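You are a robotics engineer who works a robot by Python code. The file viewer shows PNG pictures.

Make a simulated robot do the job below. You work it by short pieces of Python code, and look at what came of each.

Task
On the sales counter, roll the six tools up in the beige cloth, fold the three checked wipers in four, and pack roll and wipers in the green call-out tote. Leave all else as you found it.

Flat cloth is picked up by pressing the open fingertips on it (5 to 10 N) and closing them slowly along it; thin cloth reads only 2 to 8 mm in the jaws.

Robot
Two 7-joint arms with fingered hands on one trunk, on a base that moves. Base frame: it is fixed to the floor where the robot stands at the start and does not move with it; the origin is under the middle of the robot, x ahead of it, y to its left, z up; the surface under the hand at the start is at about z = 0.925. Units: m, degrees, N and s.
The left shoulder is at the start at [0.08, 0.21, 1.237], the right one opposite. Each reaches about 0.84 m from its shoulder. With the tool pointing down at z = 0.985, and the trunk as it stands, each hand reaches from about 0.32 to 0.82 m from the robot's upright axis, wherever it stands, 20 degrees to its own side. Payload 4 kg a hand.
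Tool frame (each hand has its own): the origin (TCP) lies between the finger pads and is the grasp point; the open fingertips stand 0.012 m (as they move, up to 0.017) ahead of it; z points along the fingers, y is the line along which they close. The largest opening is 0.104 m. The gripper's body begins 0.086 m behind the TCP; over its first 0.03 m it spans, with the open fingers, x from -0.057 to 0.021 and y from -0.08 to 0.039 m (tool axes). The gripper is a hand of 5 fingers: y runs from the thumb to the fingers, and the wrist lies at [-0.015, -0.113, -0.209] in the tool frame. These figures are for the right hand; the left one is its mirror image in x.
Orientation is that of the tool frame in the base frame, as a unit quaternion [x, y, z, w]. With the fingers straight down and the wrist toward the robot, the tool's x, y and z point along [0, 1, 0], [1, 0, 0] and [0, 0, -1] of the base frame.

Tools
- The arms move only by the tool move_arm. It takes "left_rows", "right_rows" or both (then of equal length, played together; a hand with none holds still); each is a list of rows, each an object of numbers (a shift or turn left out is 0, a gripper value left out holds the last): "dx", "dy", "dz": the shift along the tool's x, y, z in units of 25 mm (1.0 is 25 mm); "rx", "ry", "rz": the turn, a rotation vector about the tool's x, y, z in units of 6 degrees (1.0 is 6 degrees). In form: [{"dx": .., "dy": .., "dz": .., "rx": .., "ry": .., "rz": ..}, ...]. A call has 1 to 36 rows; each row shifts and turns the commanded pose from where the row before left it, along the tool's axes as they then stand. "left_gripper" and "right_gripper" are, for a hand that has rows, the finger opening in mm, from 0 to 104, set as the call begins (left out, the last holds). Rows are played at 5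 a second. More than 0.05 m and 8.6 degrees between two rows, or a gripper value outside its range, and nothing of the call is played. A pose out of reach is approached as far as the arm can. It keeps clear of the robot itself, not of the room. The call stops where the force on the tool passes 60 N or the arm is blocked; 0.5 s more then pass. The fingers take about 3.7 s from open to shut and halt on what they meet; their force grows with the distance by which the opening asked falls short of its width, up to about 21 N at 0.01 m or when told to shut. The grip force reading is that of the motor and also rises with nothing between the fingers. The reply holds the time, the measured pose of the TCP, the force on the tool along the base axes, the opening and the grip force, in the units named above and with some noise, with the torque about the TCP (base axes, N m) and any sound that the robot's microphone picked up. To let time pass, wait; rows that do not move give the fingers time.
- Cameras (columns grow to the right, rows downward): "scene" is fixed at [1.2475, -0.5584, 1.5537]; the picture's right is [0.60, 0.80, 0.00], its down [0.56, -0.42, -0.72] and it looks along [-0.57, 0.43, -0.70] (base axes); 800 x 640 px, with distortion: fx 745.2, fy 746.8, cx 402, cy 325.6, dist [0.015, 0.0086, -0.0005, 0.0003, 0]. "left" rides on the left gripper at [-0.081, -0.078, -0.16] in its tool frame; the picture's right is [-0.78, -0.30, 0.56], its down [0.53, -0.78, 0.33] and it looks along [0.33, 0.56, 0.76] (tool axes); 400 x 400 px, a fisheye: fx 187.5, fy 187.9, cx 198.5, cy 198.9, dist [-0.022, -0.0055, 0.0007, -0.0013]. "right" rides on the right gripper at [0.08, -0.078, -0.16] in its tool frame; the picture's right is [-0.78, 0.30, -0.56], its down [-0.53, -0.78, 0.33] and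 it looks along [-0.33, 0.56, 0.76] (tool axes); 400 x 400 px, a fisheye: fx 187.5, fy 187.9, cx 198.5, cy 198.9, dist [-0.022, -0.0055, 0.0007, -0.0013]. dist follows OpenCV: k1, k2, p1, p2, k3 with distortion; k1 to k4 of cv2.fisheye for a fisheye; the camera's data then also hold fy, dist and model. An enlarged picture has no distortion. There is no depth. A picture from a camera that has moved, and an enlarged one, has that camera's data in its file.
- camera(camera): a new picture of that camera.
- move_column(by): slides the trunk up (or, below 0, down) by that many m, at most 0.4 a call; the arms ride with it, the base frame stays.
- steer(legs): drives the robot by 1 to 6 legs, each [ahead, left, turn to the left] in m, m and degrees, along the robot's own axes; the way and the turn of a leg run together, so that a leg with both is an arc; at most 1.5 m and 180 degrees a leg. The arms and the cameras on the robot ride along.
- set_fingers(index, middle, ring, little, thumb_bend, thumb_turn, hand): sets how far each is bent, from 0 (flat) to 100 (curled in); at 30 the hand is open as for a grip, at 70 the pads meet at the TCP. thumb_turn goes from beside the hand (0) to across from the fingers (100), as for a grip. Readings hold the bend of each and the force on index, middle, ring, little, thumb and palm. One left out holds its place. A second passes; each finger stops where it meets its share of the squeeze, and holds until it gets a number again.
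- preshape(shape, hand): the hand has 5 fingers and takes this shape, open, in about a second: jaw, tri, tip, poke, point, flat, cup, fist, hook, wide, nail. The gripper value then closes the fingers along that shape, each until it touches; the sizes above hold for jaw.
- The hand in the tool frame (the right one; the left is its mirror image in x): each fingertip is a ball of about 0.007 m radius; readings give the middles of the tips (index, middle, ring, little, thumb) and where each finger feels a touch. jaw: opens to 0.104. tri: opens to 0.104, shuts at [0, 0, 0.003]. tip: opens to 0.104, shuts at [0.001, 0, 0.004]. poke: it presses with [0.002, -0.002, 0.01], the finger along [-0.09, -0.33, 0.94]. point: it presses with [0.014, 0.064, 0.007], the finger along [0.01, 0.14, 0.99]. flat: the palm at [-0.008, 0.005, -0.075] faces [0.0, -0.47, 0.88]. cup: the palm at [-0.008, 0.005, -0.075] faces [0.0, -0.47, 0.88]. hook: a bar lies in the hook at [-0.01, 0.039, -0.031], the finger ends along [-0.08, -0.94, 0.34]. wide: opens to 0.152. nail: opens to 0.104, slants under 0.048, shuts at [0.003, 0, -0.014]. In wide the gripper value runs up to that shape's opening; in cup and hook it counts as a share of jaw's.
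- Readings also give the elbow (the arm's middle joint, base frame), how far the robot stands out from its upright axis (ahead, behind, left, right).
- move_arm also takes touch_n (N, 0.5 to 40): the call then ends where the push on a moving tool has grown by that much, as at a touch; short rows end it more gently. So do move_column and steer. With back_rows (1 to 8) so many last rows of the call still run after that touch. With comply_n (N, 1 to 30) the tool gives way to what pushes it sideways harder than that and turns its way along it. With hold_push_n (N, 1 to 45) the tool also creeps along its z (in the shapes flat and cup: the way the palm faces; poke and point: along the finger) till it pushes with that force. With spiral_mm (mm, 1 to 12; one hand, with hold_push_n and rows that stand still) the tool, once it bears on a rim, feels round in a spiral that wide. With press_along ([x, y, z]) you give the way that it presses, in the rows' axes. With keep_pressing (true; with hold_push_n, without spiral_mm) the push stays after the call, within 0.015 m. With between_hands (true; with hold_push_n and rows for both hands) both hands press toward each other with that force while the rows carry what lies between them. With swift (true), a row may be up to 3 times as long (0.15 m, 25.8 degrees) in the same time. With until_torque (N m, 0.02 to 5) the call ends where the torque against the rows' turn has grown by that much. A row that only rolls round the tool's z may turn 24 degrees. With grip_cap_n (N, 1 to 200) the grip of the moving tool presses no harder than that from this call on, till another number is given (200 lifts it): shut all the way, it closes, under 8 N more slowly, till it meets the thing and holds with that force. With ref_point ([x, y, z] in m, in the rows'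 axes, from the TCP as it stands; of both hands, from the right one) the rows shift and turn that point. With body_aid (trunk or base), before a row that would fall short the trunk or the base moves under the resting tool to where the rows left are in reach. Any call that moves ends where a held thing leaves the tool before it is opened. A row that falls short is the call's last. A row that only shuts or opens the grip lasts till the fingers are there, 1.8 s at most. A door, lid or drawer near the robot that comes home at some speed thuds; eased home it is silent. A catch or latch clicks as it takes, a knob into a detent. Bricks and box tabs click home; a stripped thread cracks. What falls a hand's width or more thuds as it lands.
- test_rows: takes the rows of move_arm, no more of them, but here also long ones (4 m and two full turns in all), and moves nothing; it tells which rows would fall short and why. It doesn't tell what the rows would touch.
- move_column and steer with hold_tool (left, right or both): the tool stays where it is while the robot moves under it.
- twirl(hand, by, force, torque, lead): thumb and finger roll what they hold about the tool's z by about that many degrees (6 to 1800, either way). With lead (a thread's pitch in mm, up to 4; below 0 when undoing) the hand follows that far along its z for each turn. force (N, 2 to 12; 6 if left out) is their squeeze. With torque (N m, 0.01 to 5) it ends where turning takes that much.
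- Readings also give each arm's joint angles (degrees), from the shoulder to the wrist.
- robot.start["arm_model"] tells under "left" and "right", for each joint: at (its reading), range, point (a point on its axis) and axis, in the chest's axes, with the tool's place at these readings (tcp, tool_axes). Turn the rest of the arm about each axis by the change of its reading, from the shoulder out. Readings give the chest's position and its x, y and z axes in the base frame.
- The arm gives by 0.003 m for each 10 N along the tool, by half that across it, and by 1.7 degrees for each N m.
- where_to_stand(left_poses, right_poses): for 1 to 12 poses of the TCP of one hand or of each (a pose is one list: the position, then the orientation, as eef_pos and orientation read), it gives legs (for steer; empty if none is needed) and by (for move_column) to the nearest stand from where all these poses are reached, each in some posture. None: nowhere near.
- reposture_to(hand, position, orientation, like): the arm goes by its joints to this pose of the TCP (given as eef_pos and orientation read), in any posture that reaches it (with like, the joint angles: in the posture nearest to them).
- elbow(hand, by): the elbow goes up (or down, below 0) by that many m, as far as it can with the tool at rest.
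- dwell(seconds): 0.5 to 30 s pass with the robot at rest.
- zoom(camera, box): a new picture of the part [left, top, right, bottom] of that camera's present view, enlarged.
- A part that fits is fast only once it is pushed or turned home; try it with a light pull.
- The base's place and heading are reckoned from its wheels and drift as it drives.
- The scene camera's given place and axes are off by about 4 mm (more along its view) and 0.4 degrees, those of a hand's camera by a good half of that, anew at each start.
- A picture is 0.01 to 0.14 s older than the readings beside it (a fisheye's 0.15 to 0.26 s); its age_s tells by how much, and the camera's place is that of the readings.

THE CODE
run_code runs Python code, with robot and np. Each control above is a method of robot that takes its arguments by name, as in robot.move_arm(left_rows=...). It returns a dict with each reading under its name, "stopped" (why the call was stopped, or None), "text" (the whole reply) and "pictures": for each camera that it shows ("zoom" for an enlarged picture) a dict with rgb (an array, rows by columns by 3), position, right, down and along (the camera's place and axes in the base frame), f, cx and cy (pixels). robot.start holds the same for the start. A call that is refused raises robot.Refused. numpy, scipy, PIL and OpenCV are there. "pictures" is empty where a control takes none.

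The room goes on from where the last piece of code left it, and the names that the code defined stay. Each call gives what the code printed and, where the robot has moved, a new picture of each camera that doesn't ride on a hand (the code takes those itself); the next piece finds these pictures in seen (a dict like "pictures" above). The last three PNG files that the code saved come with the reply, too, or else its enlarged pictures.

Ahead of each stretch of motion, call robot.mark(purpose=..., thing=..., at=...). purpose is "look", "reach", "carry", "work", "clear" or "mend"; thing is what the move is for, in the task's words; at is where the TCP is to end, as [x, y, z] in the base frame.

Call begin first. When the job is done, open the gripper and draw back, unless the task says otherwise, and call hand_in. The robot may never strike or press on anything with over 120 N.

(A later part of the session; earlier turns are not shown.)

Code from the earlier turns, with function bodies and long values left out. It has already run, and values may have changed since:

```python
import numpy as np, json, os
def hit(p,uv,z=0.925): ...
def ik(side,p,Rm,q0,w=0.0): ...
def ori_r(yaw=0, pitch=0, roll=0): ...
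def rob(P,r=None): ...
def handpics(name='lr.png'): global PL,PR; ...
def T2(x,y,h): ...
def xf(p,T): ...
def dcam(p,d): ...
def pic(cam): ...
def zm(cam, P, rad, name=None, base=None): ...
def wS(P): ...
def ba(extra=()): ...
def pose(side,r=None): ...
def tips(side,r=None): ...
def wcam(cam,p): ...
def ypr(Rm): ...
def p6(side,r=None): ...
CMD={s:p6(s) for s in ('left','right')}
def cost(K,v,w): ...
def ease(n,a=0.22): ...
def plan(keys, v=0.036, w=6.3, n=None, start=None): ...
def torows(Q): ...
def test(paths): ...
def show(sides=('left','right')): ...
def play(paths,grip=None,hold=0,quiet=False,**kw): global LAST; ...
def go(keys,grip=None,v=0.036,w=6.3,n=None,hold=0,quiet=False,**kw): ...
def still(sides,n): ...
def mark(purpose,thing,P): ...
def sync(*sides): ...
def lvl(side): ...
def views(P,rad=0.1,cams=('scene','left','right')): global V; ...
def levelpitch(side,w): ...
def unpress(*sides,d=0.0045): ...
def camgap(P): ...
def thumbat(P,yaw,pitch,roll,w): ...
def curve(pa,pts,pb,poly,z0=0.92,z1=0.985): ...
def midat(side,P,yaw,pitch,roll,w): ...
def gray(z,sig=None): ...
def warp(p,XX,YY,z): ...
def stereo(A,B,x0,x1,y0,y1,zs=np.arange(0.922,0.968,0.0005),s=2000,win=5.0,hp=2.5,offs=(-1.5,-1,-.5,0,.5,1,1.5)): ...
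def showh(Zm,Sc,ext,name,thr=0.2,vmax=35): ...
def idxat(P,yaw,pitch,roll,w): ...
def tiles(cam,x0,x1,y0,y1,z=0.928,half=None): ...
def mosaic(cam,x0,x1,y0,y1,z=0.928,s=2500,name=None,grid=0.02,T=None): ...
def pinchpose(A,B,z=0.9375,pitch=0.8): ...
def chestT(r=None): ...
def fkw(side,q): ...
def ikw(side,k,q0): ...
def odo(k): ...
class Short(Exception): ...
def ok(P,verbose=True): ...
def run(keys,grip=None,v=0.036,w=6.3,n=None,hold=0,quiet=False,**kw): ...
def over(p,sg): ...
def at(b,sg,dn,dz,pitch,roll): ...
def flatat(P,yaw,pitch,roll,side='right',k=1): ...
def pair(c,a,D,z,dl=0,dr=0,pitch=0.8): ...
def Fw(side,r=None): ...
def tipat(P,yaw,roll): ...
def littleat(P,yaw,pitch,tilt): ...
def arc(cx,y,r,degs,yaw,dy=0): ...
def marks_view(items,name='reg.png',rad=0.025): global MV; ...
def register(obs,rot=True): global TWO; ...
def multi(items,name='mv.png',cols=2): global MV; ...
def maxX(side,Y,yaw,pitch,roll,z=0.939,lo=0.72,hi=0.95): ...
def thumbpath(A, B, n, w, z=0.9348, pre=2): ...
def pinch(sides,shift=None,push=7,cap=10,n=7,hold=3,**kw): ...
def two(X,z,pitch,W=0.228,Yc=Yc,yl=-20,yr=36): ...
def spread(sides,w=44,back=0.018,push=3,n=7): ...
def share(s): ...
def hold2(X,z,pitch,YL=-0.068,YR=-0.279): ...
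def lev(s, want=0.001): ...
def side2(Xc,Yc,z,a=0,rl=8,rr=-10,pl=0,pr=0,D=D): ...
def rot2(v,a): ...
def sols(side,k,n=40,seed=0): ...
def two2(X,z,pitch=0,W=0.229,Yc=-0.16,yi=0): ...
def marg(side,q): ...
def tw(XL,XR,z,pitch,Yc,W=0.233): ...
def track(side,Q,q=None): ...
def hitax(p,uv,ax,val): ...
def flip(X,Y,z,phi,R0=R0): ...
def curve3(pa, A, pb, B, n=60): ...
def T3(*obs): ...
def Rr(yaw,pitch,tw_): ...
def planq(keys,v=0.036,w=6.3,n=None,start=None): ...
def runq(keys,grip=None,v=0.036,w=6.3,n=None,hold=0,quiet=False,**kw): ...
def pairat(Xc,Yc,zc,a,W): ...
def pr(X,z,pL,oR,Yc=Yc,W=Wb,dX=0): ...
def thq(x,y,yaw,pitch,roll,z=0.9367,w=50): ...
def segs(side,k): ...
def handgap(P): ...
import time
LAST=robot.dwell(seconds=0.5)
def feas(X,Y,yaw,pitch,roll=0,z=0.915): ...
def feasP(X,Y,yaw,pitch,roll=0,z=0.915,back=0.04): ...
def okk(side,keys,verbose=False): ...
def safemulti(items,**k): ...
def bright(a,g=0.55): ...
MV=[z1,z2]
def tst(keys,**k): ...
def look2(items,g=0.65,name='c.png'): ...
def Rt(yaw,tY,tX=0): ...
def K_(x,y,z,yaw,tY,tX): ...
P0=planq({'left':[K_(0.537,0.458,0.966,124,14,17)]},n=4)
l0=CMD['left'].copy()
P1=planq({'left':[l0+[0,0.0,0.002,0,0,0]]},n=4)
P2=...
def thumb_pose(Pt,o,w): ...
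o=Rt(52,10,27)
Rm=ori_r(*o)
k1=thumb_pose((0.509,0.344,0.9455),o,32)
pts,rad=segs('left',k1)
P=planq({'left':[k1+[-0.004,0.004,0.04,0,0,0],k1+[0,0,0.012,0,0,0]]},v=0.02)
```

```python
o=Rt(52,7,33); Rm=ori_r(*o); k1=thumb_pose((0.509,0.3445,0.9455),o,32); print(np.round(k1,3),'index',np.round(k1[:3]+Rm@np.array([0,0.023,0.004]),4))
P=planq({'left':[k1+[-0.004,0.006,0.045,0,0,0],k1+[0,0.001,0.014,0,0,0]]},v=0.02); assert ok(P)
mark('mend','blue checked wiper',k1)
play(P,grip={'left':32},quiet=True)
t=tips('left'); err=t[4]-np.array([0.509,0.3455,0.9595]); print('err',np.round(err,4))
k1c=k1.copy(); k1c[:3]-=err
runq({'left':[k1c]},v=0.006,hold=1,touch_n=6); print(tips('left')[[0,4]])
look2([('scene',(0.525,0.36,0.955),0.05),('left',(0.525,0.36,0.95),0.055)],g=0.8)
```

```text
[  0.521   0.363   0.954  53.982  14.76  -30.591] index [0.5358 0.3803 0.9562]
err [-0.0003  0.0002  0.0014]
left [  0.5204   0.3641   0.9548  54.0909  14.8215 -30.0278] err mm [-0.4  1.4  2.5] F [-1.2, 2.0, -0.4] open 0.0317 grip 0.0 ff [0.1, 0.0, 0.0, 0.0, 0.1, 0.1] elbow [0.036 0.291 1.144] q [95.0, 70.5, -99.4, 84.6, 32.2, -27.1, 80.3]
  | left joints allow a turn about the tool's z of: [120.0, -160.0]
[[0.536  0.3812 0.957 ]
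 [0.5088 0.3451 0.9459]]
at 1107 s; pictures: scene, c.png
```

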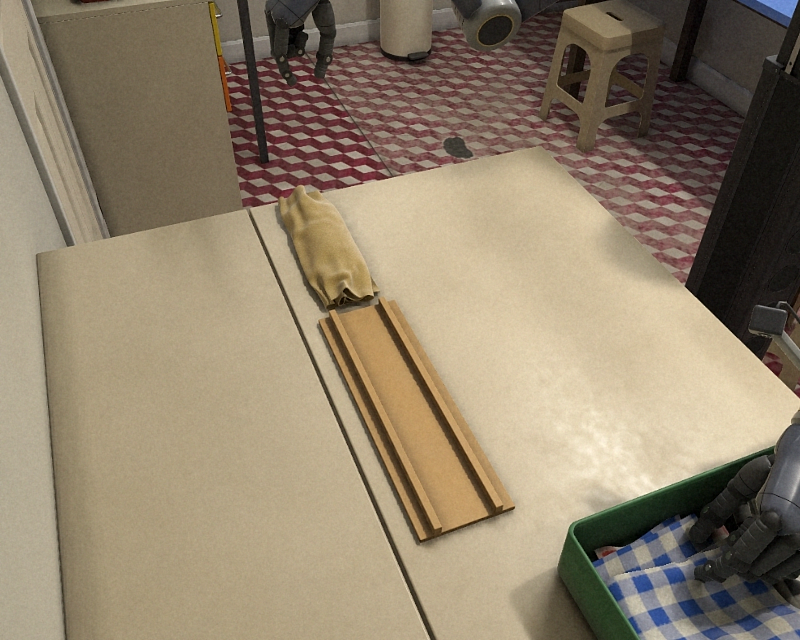

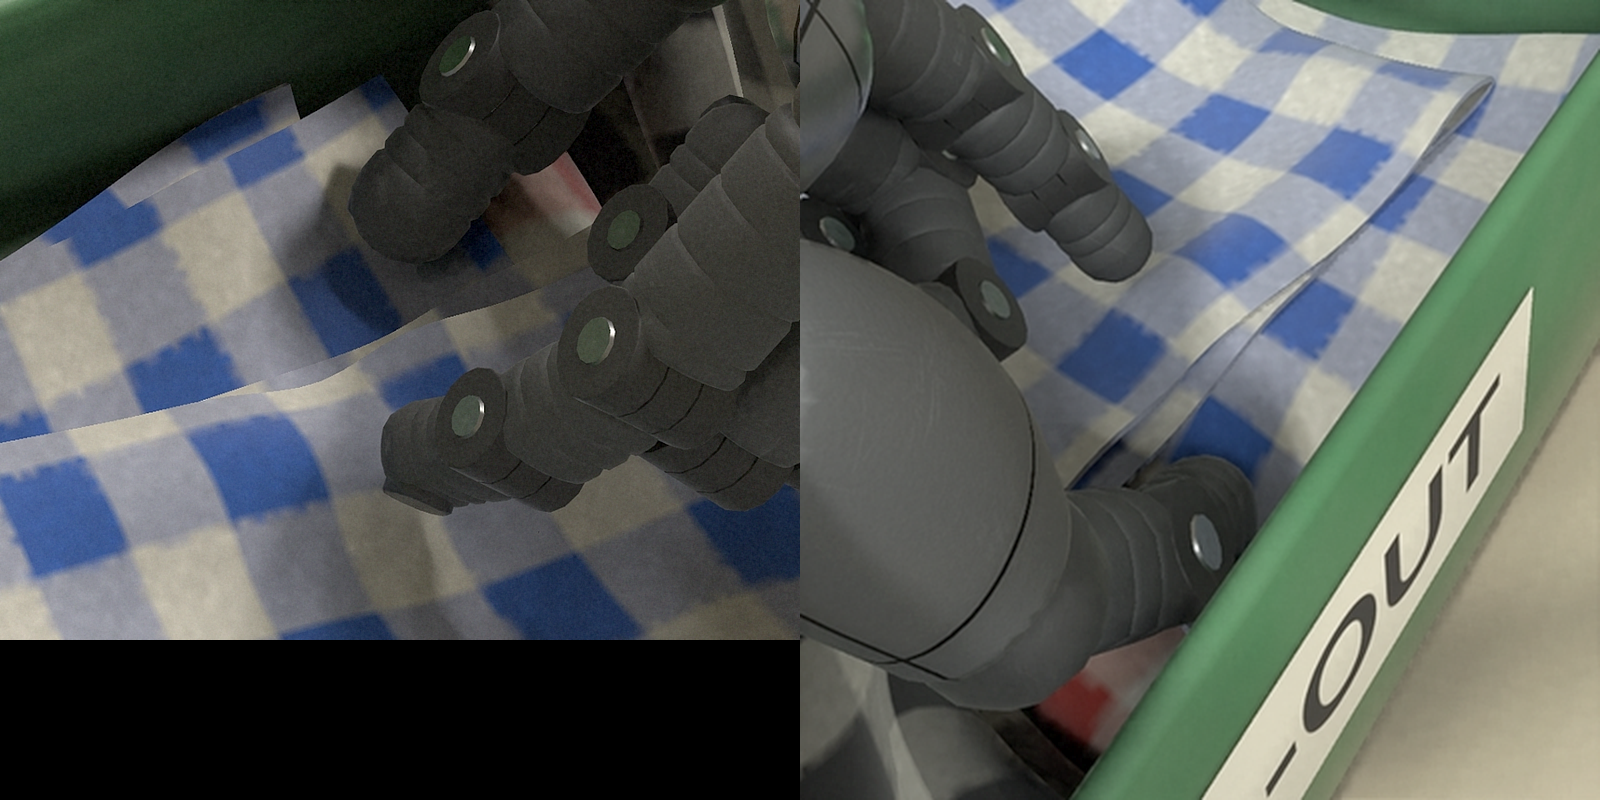

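```python
print('L2'); curve3(MV[1],[(455,332),(405,400),(370,440),(340,465)],MV[0],[(200,400),(265,383),(360,347),(435,310),(500,275),(590,228)])
print('L1'); curve3(MV[1],[(440,320),(370,385),(320,440),(285,470)],MV[0],[(200,400),(300,388),(360,360),(440,320),(520,293),(590,268)])
print('thumb',T3((410,205),(1205,510)))
```

```text
L2
(455, 332) [([0.539, 0.357, 0.944], [282.0, 376.0])]
(405, 400) [([0.525, 0.357, 0.943], [364.0, 345.0])]
(370, 440) [([0.516, 0.357, 0.944], [419.0, 318.0])]
(340, 465) [([0.509, 0.357, 0.946], [464.0, 295.0])]
L1
(440, 320) [([0.539, 0.36, 0.945], [296.0, 388.0])]
(370, 385) [([0.521, 0.36, 0.949], [411.0, 335.0])]
(320, 440) [([0.509, 0.36, 0.949], [483.0, 305.0])]
(285, 470) [([0.502, 0.361, 0.95], [529.0, 290.0])]
thumb (array([0.5075, 0.3433, 0.9478]), array([0.6, 0.6]))
at 1107 s; pictures: none, as the robot has not moved
```

```python
o2=Rt(72,2,11); R2=ori_r(*o2)
off=tips('left')[4]-(CMD['left'][:3]+ori_r(*CMD['left'][3:])@np.array([0,-0.023,0.0028])); print('off',np.round(off,4))
ks=[]
for t in (0.33,0.66,1):
    oo=Rt(52+20*t,7-5*t,33-22*t); k=thumb_pose(np.array([0.509+0.003*t,0.3455+0.0015*t,0.9455-0.0007*t])-off,oo,32); ks.append(k)
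print('index',np.round(ks[-1][:3]+off+R2@np.array([0,0.023,0.004]),4))
for h in (0.03,0.047,0.06): print('thumb link',np.round(ks[-1][:3]+off+R2@np.array([0,-0.023-0.25*h,0.003-h]),3))
P=planq({'left':ks},w=4); print(len(P['left']),ok(P))
play(P,hold=1,touch_n=6); print(tips('left')[[0,4]])
look2([('scene',(0.525,0.36,0.955),0.05),('left',(0.525,0.36,0.95),0.055)],g=0.8)
```

```text
off [-0.0006  0.0007  0.0017]
index [0.5265 0.3907 0.9448]
thumb link [0.504 0.341 0.974]
thumb link [0.499 0.337 0.99 ]
thumb link [0.496 0.335 1.003]
11 True
left [  0.5182   0.3696   0.9494  72.1547   1.6569 -10.6847] err mm [-0.9  1.3  3. ] F [-0.9, 0.0, -0.6] open 0.0319 grip 0.1 ff [0.0, 0.1, 0.0, 0.0, 0.0, 0.1] elbow [0.131 0.301 1.191] q [76.3, 79.9, -96.3, 76.9, 43.2, -64.9, 89.1]
  | left joints allow a turn about the tool's z of: [40.0, -90.0]
[[0.5263 0.3911 0.9457]
 [0.5115 0.3468 0.9454]]
at 1110 s; pictures: scene, c.png
```

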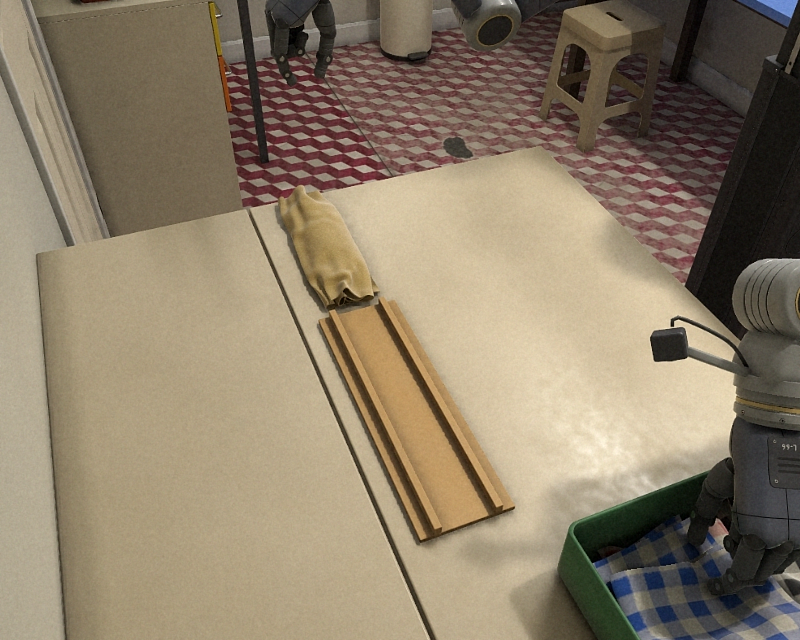

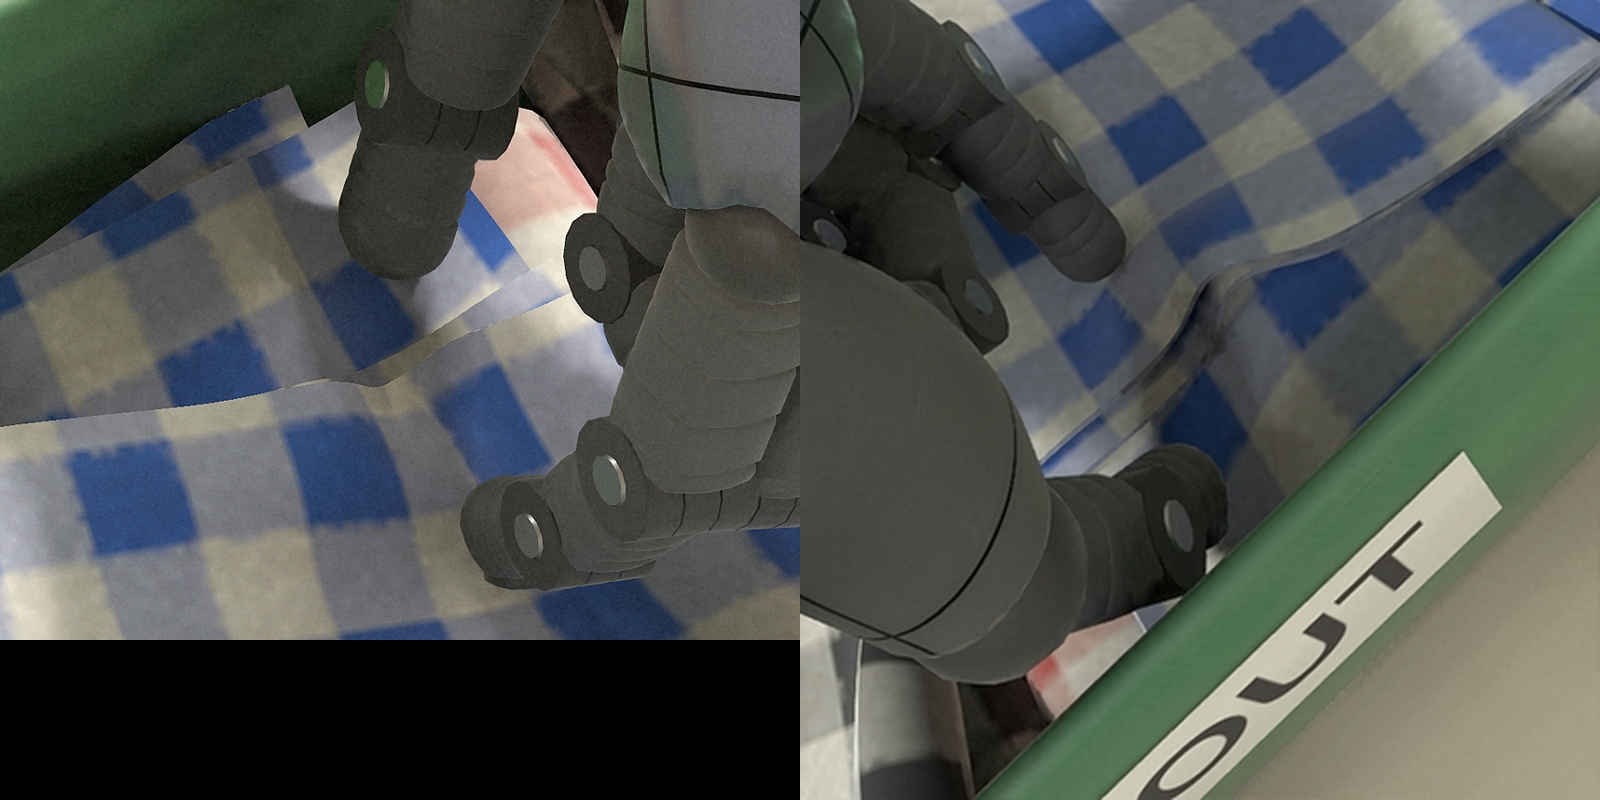

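```python
print('L2'); curve3(MV[1],[(480,262),(430,290),(415,335),(380,385),(340,428),(295,470)],MV[0],[(200,403),(310,380),(365,370),(420,340),(470,308),(530,268)])
print('L1'); curve3(MV[1],[(480,255),(410,280),(380,325),(340,375),(300,410),(245,460)],MV[0],[(200,403),(330,380),(378,387),(430,355),(480,328),(570,293)])
```

```text
L2
(480, 262) [([0.546, 0.361, 0.951], [267.0, 389.0])]
(430, 290) [([0.538, 0.363, 0.952], [329.0, 377.0])]
(415, 335) [([0.531, 0.361, 0.946], [352.0, 372.0])]
(380, 385) [([0.522, 0.36, 0.944], [397.0, 352.0])]
(340, 428) [([0.513, 0.359, 0.945], [447.0, 323.0])]
(295, 470) [([0.503, 0.358, 0.947], [500.0, 288.0])]
L1
(480, 255) [([0.547, 0.361, 0.952], [267.0, 391.0])]
(410, 280) [([0.537, 0.365, 0.954], [352.0, 383.0])]
(380, 325) [([0.528, 0.365, 0.949], [392.0, 378.0])]
(340, 375) [([0.518, 0.364, 0.949], [443.0, 348.0])]
(300, 410) [([0.51, 0.363, 0.95], [491.0, 324.0])]
(245, 460) [([0.499, 0.363, 0.95], [559.0, 297.0])]
at 1110 s; pictures: none, as the robot has not moved
```

```python
I0=tips('left')[0]; offi=I0-(CMD['left'][:3]+ori_r(*CMD['left'][3:])@np.array([0,0.023,0.004]))
ks=[]
for t in (0.33,0.66,1):
    oo=Rt(72+32*t,2-2*t,11-8*t); w=32-5*t
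    ks.append(idxat(I0-offi,oo[0],oo[1],oo[2],w))
Rk=ori_r(*ks[-1][3:]); print('thumb',np.round(ks[-1][:3]+offi+Rk@np.array([0,-0.0205,0.003]),4))
P=planq({'left':ks},w=5); print(len(P['left']),ok(P))
play(P,grip={'left':27},hold=1,touch_n=6); print(tips('left')[[0,4]])
look2([('scene',(0.535,0.36,0.955),0.05),('left',(0.535,0.365,0.95),0.055)],g=0.8)
```

```text
thumb [0.5362 0.3513 0.9472]
10 True
left [  0.5314   0.3705   0.9501 104.124   -0.2967  -2.7578] err mm [-0.3  0.4  2.7] F [-1.4, -0.1, -0.3] open 0.0194 grip 0.2 ff [0.1, 0.0, 0.0, 0.0, 0.0, 0.0] elbow [0.233 0.265 1.201] q [55.3, 82.0, -93.8, 52.7, 49.5, -88.6, 106.2]
  | left joints allow a turn about the tool's z of: [150.0, -40.0]
[[0.5287 0.3841 0.9462]
 [0.5355 0.354  0.9482]]
at 1112 s; pictures: scene, c.png
```

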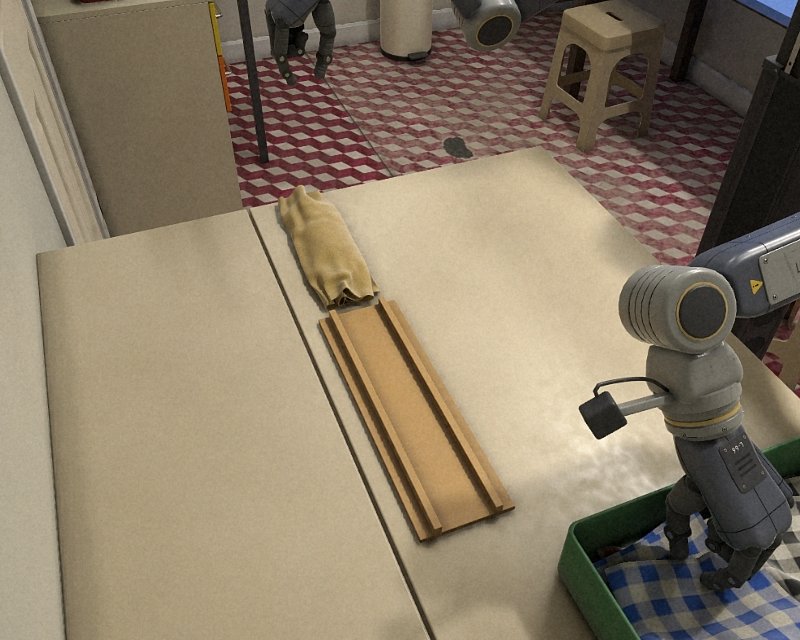

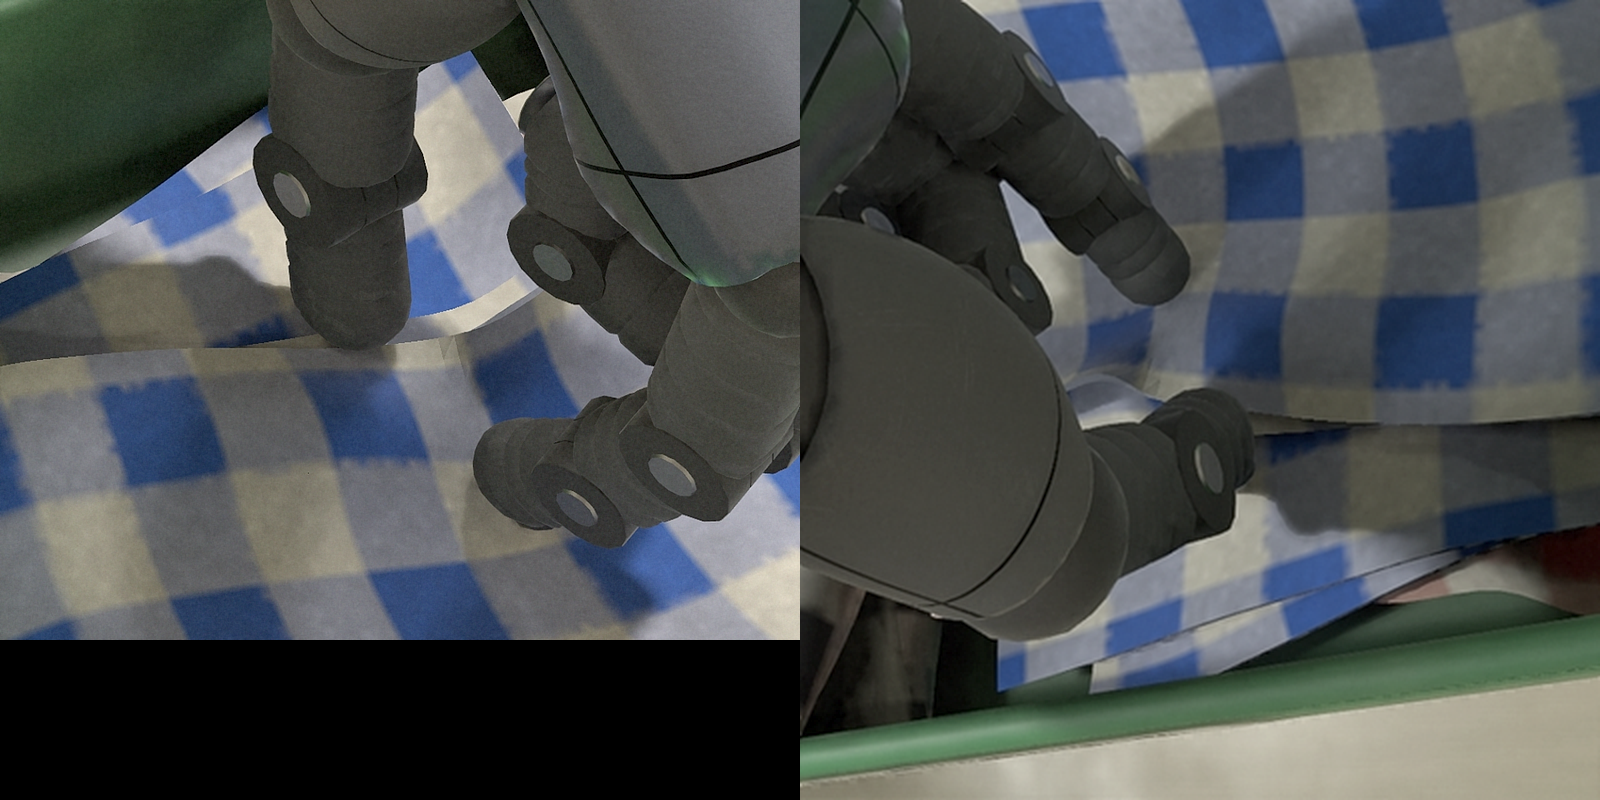

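```python
print('top a3',T3((358,415),(1247,335)),'was (0.552,0.369)'); print('top a4',T3((165,430),(1427,338)),'was (0.581,0.365)')
print('L3 corner',np.round(hit(MV[1],(198,690),0.958),4),'was (0.492,0.322)')
print('strip2 edge',np.round(hit(MV[0],(255,330),0.944),4))
print('edge'); curve3(MV[1],[(480,420),(560,425),(640,424),(720,420)],MV[0],[(330,345),(250,348),(180,349),(90,357),(0,365)])
zz=zm('scene',(0.55,0.37,0.955),0.09,name='s.png')
```

```text
top a3 (array([0.545 , 0.3676, 0.9484]), array([0.5, 0.5])) was (0.552,0.369)
top a4 (array([0.5725, 0.3601, 0.9494]), array([0.2, 0.2])) was (0.581,0.365)
L3 corner [0.5014 0.3227 0.958 ] was (0.492,0.322)
strip2 edge [0.5488 0.3498 0.944 ]
edge
(480, 420) [([0.547, 0.355, 0.946], [291.0, 346.0])]
(560, 425) [([0.56, 0.351, 0.948], [203.0, 349.0])]
(640, 424) [([0.571, 0.348, 0.949], [124.0, 354.0])]
(720, 420) [([0.583, 0.346, 0.951], [52.0, 360.0])]
at 1112 s; pictures: s.png
```

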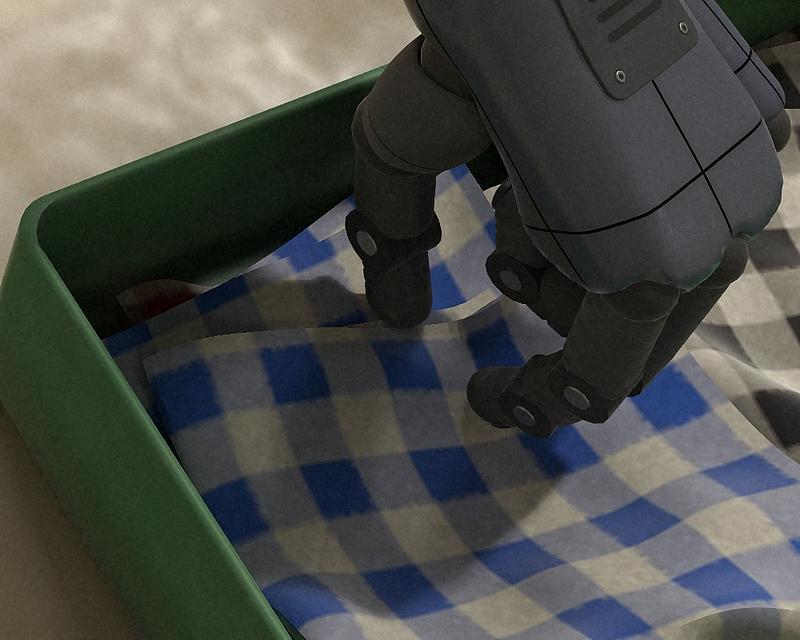

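```python
t=np.array(LAST['left_fingertips']); print(t[0],t[4])
it=t[0].copy()   # index tip in the tool frame
I0=tips('left')[0]; offi=I0-(CMD['left'][:3]+ori_r(*CMD['left'][3:])@it)
def ipose(Pt,o): return np.r_[np.array(Pt)-offi-ori_r(*o)@it,o]
ks=[ipose(I0+[0.001,0,0],Rt(104,10,3)),ipose(I0+[0.005,-0.004,0],Rt(106,19,5)),ipose(I0+[0.016,-0.017,0],Rt(110,22,7))]
Rk=ori_r(*ks[-1][3:]); print('thumb',np.round(ks[-1][:3]+offi+Rk@t[4],4),'link',np.round(ks[-1][:3]+offi+Rk@(t[4]+[0,-0.012,-0.045]),3))
P=planq({'left':ks},v=0.005,w=3.5); print(len(P['left']),ok(P))
if ok(P):
    play(P,hold=1,touch_n=6); print(tips('left')[[0,4]])
    look2([('scene',(0.55,0.365,0.955),0.08),('left',(0.545,0.365,0.95),0.07)],g=0.8)
```

```text
[-0.0005  0.0139  0.0039] [ 0.0002 -0.017   0.002 ]
thumb [0.553  0.3407 0.96  ] link [0.551 0.347 1.006]
12 True
resync left wanted [  0.5483   0.3559   0.9523 108.7981 -23.0213   0.7874]
STOPPED stopped in row 6 (left hand): the held thing left the tool; the commanded pose is now the measured one
left [  0.5341   0.3705   0.9542 104.3495 -15.2848  -0.1229] err mm [0. 0. 0.] F [-1.3, 1.1, 2.0] open 0.0257 grip 0.1 ff [0.0, 0.1, 0.0, 0.0, 0.0, 0.0] elbow [0.233 0.265 1.199] q [55.3, 82.1, -85.2, 42.2, 59.4, -87.8, 92.3]
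  | left joints allow a turn about the tool's z of: [130.0, -20.0]
  | stopped in row 6 (left hand): the held thing left the tool; the commanded pose is now the measured one
[[0.5297 0.3885 0.9458]
 [0.5389 0.3508 0.9574]]
at 1113 s; pictures: scene, c.png
```

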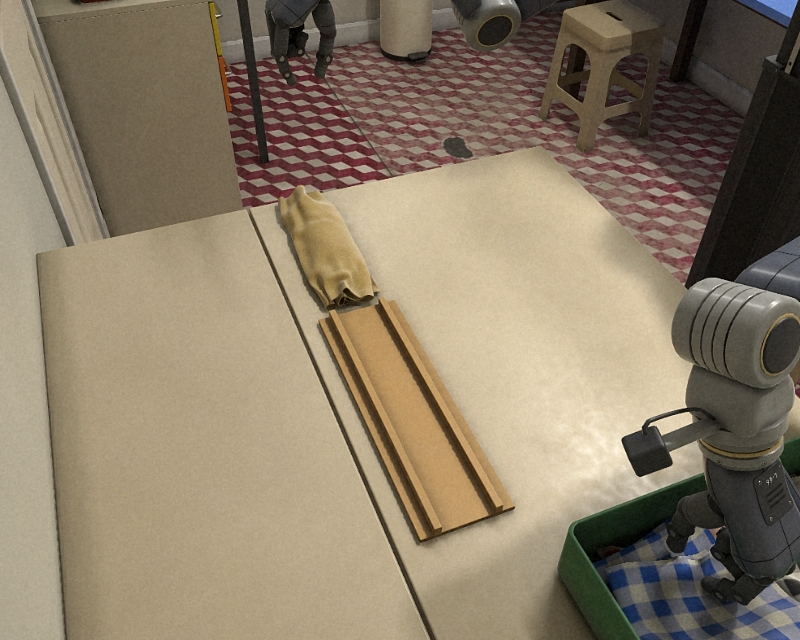

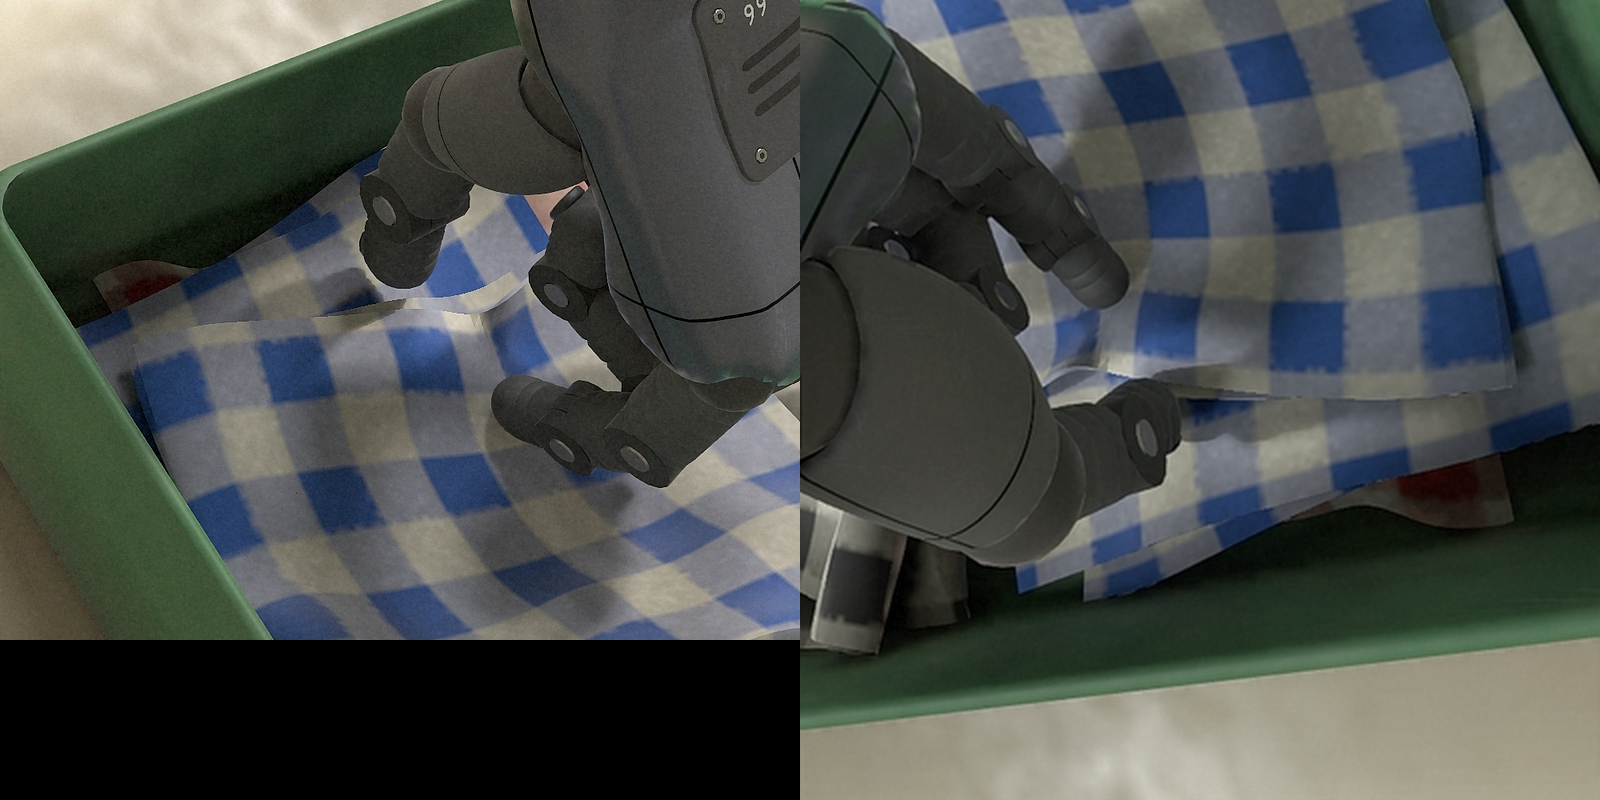

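```python
print('edge'); curve3(MV[1],[(250,385),(275,372),(300,367),(340,370),(420,388),(520,398),(620,398),(715,388)],MV[0],[(560,270),(525,287),(487,312),(420,309),(330,316),(230,322),(135,340)])
print('top a3',T3((428,358),(1168,328)),'a4',T3((293,365),(1308,337)),'a5',T3((178,380),(1455,325)))
print('L3',np.round(hit(MV[1],(218,594),0.956),3),'L4',np.round(hit(MV[1],(285,601),0.956),3))
```

```text
edge
(250, 385) [([0.515, 0.364, 0.952], [520.0, 290.0])]
(275, 372) [([0.523, 0.365, 0.953], [499.0, 304.0])]
(300, 367) [([0.529, 0.365, 0.953], [475.0, 311.0])]
(340, 370) [([0.539, 0.362, 0.956], [434.0, 310.0])]
(420, 388) [([0.553, 0.355, 0.951], [357.0, 314.0])]
(520, 398) [([0.572, 0.349, 0.951], [272.0, 319.0])]
(620, 398) [([0.59, 0.346, 0.953], [195.0, 329.0])]
(715, 388) [([0.606, 0.345, 0.957], [135.0, 340.0])]
top a3 (array([0.5447, 0.3697, 0.9503]), array([0.4, 0.4])) a4 (array([0.5737, 0.3607, 0.951 ]), array([0.3, 0.3])) a5 (array([0.6009, 0.356 , 0.9541]), array([0.9, 0.9]))
L3 [0.499 0.324 0.956] L4 [0.515 0.32  0.956]
at 1113 s; pictures: none, as the robot has not moved
```

```python
t=np.array(LAST['left_fingertips']); it=t[0].copy(); print(t[0],t[4])
I0=tips('left')[0]; sync('left'); offi=np.array([-0.0005,0.0005,0.002])
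ks=[ipose(I0+[-0.001,0.001,0],Rt(92,8,7)),ipose(I0+[-0.001,0.0015,-0.0005],Rt(82,-1.5,11))]
Rk=ori_r(*ks[-1][3:]); print('thumb',np.round(ks[-1][:3]+offi+Rk@t[4],4),'link',np.round(ks[-1][:3]+offi+Rk@(t[4]+[0,-0.012,-0.045]),3))
P=planq({'left':ks},v=0.005,w=4); print(len(P['left']),ok(P))
if ok(P):
    play(P,hold=1,touch_n=6); print(tips('left')[[0,4]])
    look2([('scene',(0.535,0.36,0.955),0.05),('left',(0.535,0.365,0.95),0.055)],g=0.8)
```

```text
[-0.0002  0.0201  0.0032] [ 0.0003 -0.0204  0.0023]
thumb [0.5227 0.35   0.944 ] link [0.513 0.337 0.988]
11 True
left [  0.5262   0.3684   0.9474  82.2555   3.0067 -10.6608] err mm [ 0.4 -1.1  2. ] F [-0.5, 0.4, 3.7] open 0.0297 grip 0.0 ff [0.0, 0.0, 0.0, 0.1, 0.7, 0.1] elbow [0.159 0.294 1.185] q [70.8, 78.8, -95.3, 73.7, 39.3, -72.9, 99.3]
  | left_touch: [-, -, -, -, [-0.0034, -0.049, -0.0511]]
  | left joints allow a turn about the tool's z of: [60.0, -80.0]
[[0.5297 0.3897 0.9451]
 [0.5252 0.3471 0.9437]]
at 1116 s; pictures: scene, c.png
```

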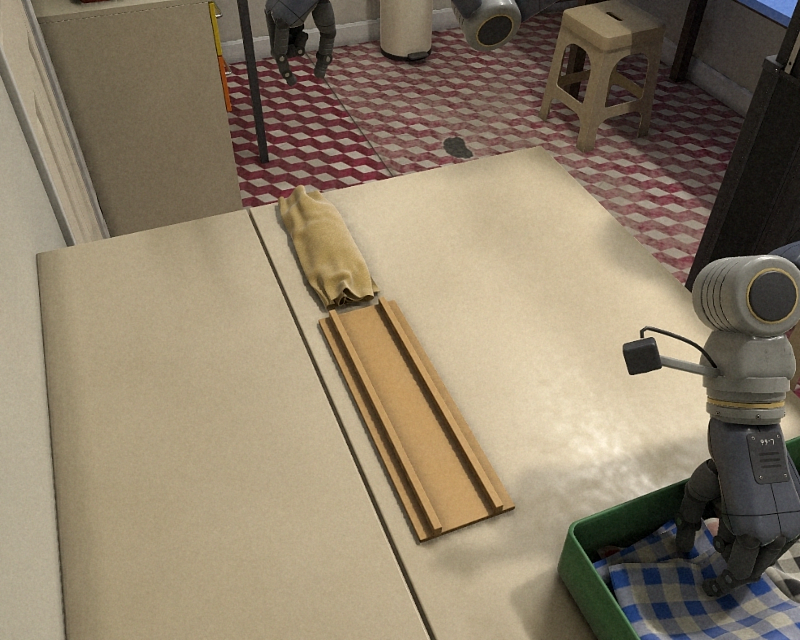

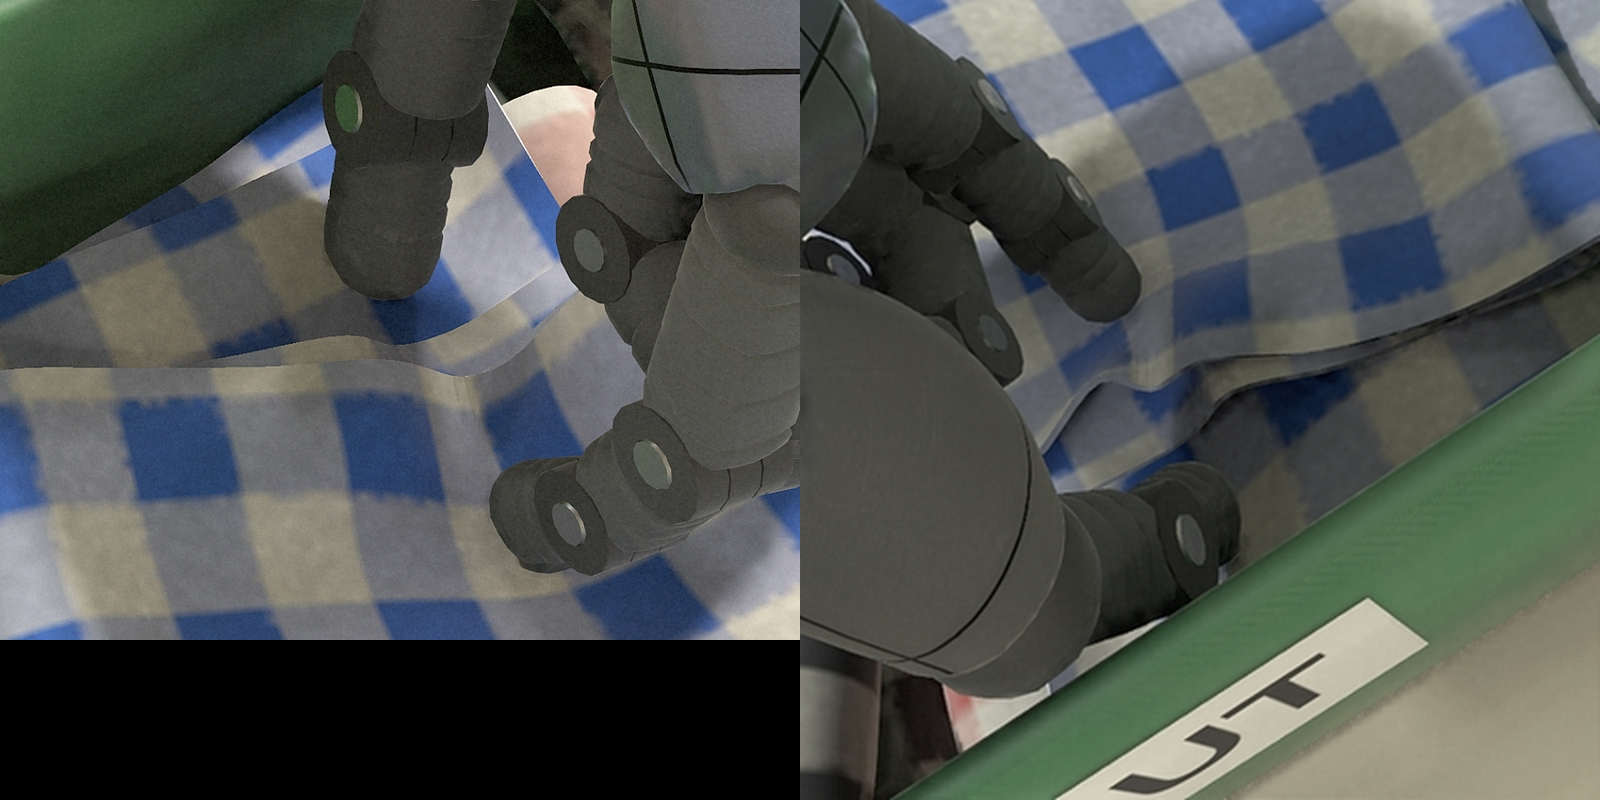

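```python
a=CMD['left'].copy(); Ry=ori_r(*a[3:])[:,1]; sh=np.array([Ry[0],Ry[1],0])*0.0148
Q=np.array([a+np.r_[sh*t+[0,0,0.0035*max(0,(t-0.5)*2)],0,0,0] for t in [0,0.16,0.33,0.5,0.66,0.83,1,1,1,1,1]])
play({'left':Q},grip={'left':0},grip_cap_n=10); print(tips('left')[[0,4]])
look2([('scene',(0.535,0.37,0.955),0.06),('left',(0.535,0.37,0.95),0.055)],g=0.8)
```

```text
left [  0.5278   0.3843   0.9492  82.3435   2.9645 -10.4991] err mm [0.  0.1 0.3] F [-1.7, 1.0, 1.5] open 0.0282 grip 0.1 ff [0.0, 0.0, 0.0, 0.1, 0.0, 0.1] elbow [0.159 0.294 1.186] q [70.8, 79.0, -94.5, 70.9, 40.0, -71.5, 96.8]
  | left joints allow a turn about the tool's z of: [60.0, -70.0]
[[0.5306 0.4049 0.947 ]
 [0.5255 0.3649 0.9457]]
at 1119 s; pictures: scene, c.png
```

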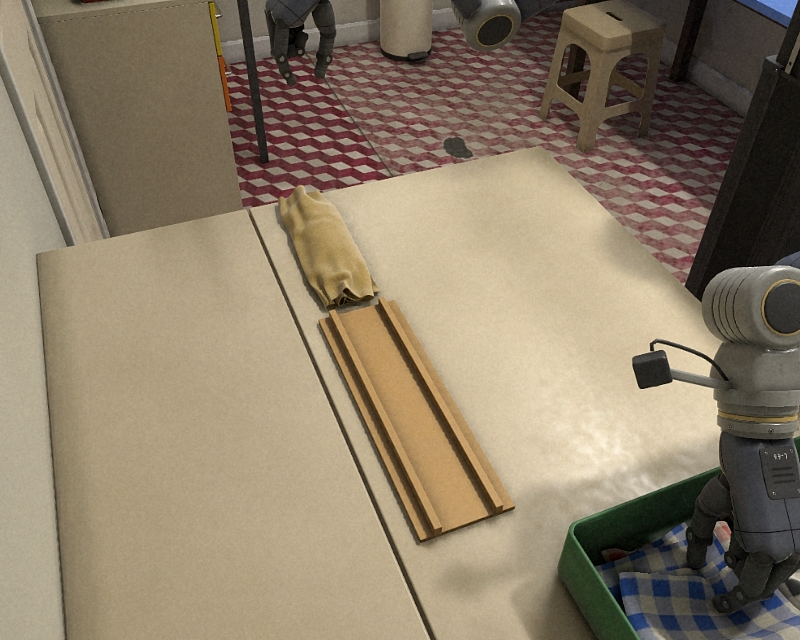

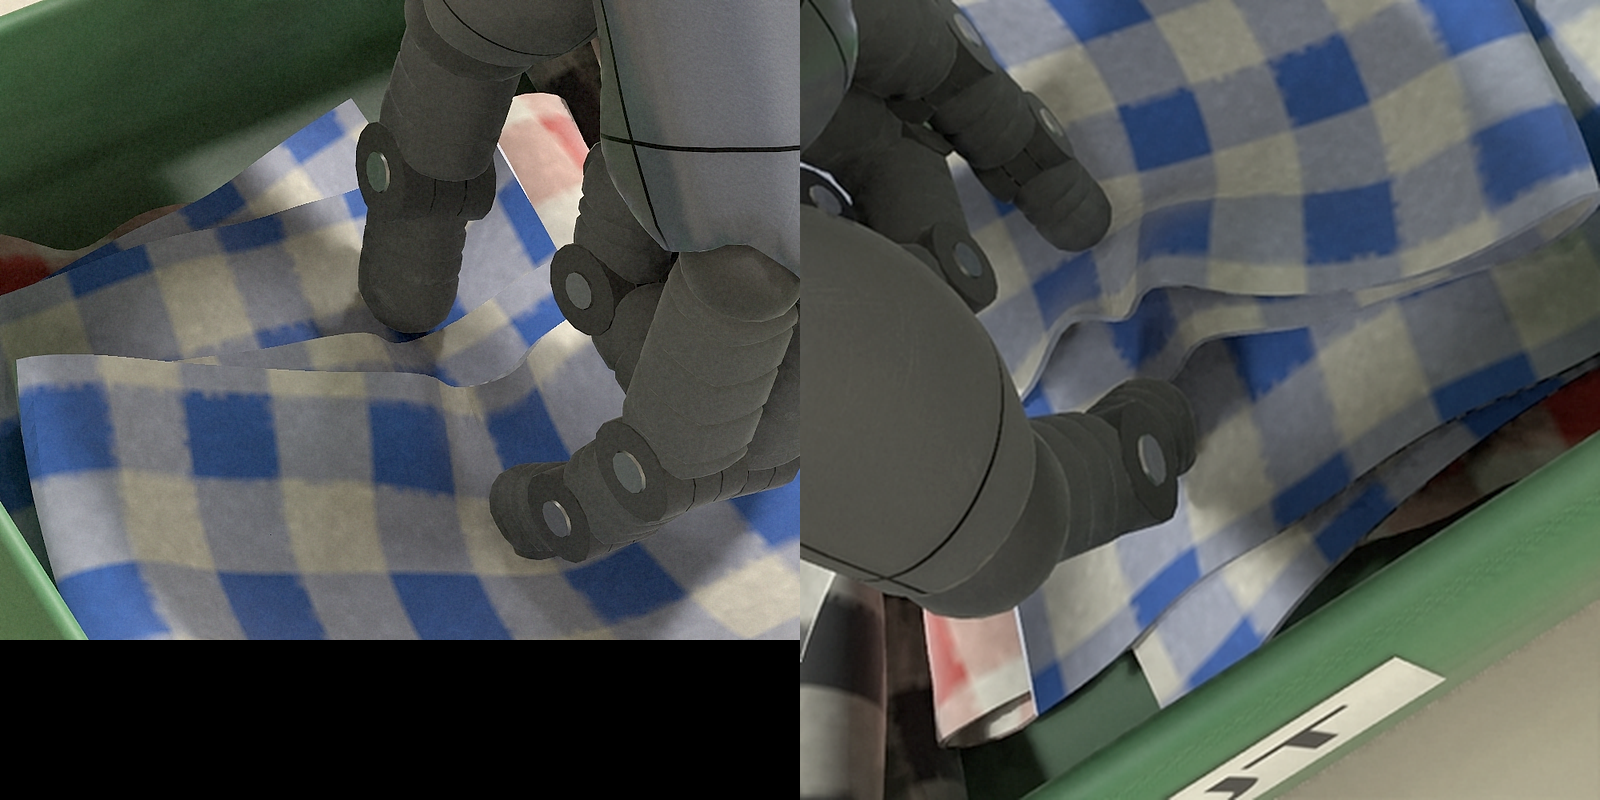

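```python
print(LAST['text'])
print('top a3',T3((412,442),(1178,228)),'a4',T3((233,435),(1348,222)))
print('L4',np.round(hit(MV[0],(351,100),0.95),3),'L3',np.round(hit(MV[1],(238,715),0.95),3))
print('L2'); curve3(MV[1],[(385,365),(420,335),(500,328)],MV[0],[(500,300),(440,335),(400,342),(350,335),(280,345),(180,360)])
```

```text
time_s: 1118.5
left_eef_pos: [1.1808, -0.1418, 0.9492]
left_orientation: [0.831, 0.548, -0.062, 0.072]
left_contact_force: [-1.7, 1.0, 1.5]
left_mean force: [-2.05, 0.79, 1.7]
left_moment: [0.04, -0.21, -0.18]
left_opening: 0.0282
left_gripper_force: 0.1
left_shape: tip
left_bend: [58.0, 93.0, 95.0, 96.0, 59.0, 100.0]
left_finger forces: [0.0, 0.0, 0.0, 0.1, 0.0, 0.1]
left_fingertips: [[0.0005, 0.0206, 0.0032], [0.0086, -0.0043, -0.047], [0.0257, -0.0069, -0.0557], [0.0359, -0.0089, -0.0616], [0.0001, -0.0197, 0.0025]]
left_joint angles: [70.8, 79.0, -94.5, 70.9, 40.0, -71.5, 96.8]
left_elbow: [1.191, 0.238, 1.186]
right_eef_pos: [0.4095, -0.0669, 1.0891]
right_orientation: [0.999, -0.051, 0.003, 0.001]
right_contact_force: [-0.8, 0.3, 1.1]
right_mean force: [-0.9, 0.3, 1.34]
right_moment: [0.16, -0.1, -0.03]
right_opening: 0.029
right_gripper_force: 0.1
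right_shape: tip
right_bend: [59.0, 93.0, 95.0, 96.0, 58.0, 100.0]
right_finger forces: [0.0, 0.0, 0.0, 0.1, 0.1, 0.0]
right_fingertips: [[0.0, 0.0202, 0.0041], [-0.0087, -0.0036, -0.0475], [-0.0251, -0.007, -0.055], [-0.036, -0.0097, -0.0626], [0.0004, -0.0207, 0.0031]]
right_joint angles: [13.1, 64.7, -22.4, 69.4, 23.9, -92.0, 4.0]
right_elbow: [0.4, 0.273, 1.096]
left joints allow a turn about the tool's z of: [60.0, -70.0]
trunk travel left (down, up): [-0.616, 0.224]
robot x, y, heading: [0.7553, 0.5222, -105.2]
stands out: [0.7, 0.27, 0.63, 0.34]
chest position: [0.7561, 0.5186, 1.2409]
chest axes: [[-0.2656, -0.9641, -0.0028], [0.9641, -0.2656, -0.0009], [0.0001, -0.003, 1.0]]
top a3 (array([0.5454, 0.3878, 0.952 ]), array([0.1, 0.1])) a4 (array([0.569 , 0.3745, 0.9466]), array([0.5, 0.5]))
L4 [0.514 0.33  0.95 ] L3 [0.493 0.336 0.95 ]
L2
(385, 365) [([0.535, 0.369, 0.947], [387.0, 340.0])]
(420, 335) [([0.543, 0.368, 0.952], [352.0, 335.0])]
(500, 328) [([0.553, 0.364, 0.948], [279.0, 345.0])]
at 1119 s; pictures: none, as the robot has not moved
```

```python
LAST=robot.move_arm(left_rows=[{}]*4,left_gripper=0,grip_cap_n=10); show(['left']); print(tips('left')[[0,4]])
look2([('scene',(0.535,0.38,0.955),0.06),('left',(0.535,0.38,0.95),0.055)],g=0.8)
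```

```text
left [  0.5275   0.3848   0.9488  82.2484   2.9749 -10.5024] err mm [-0.2  0.6 -0.1] F [-0.3, 0.1, 2.6] open 0.0299 grip 0.0 ff [0.0, 0.1, 0.0, 0.0, 0.0, 0.0] elbow [0.158 0.294 1.185] q [70.8, 79.0, -94.6, 70.9, 40.0, -71.3, 96.7]
  | left joints allow a turn about the tool's z of: [60.0, -70.0]
[[0.5306 0.4043 0.947 ]
 [0.5251 0.3625 0.9452]]
at 1120 s; pictures: scene, c.png
```

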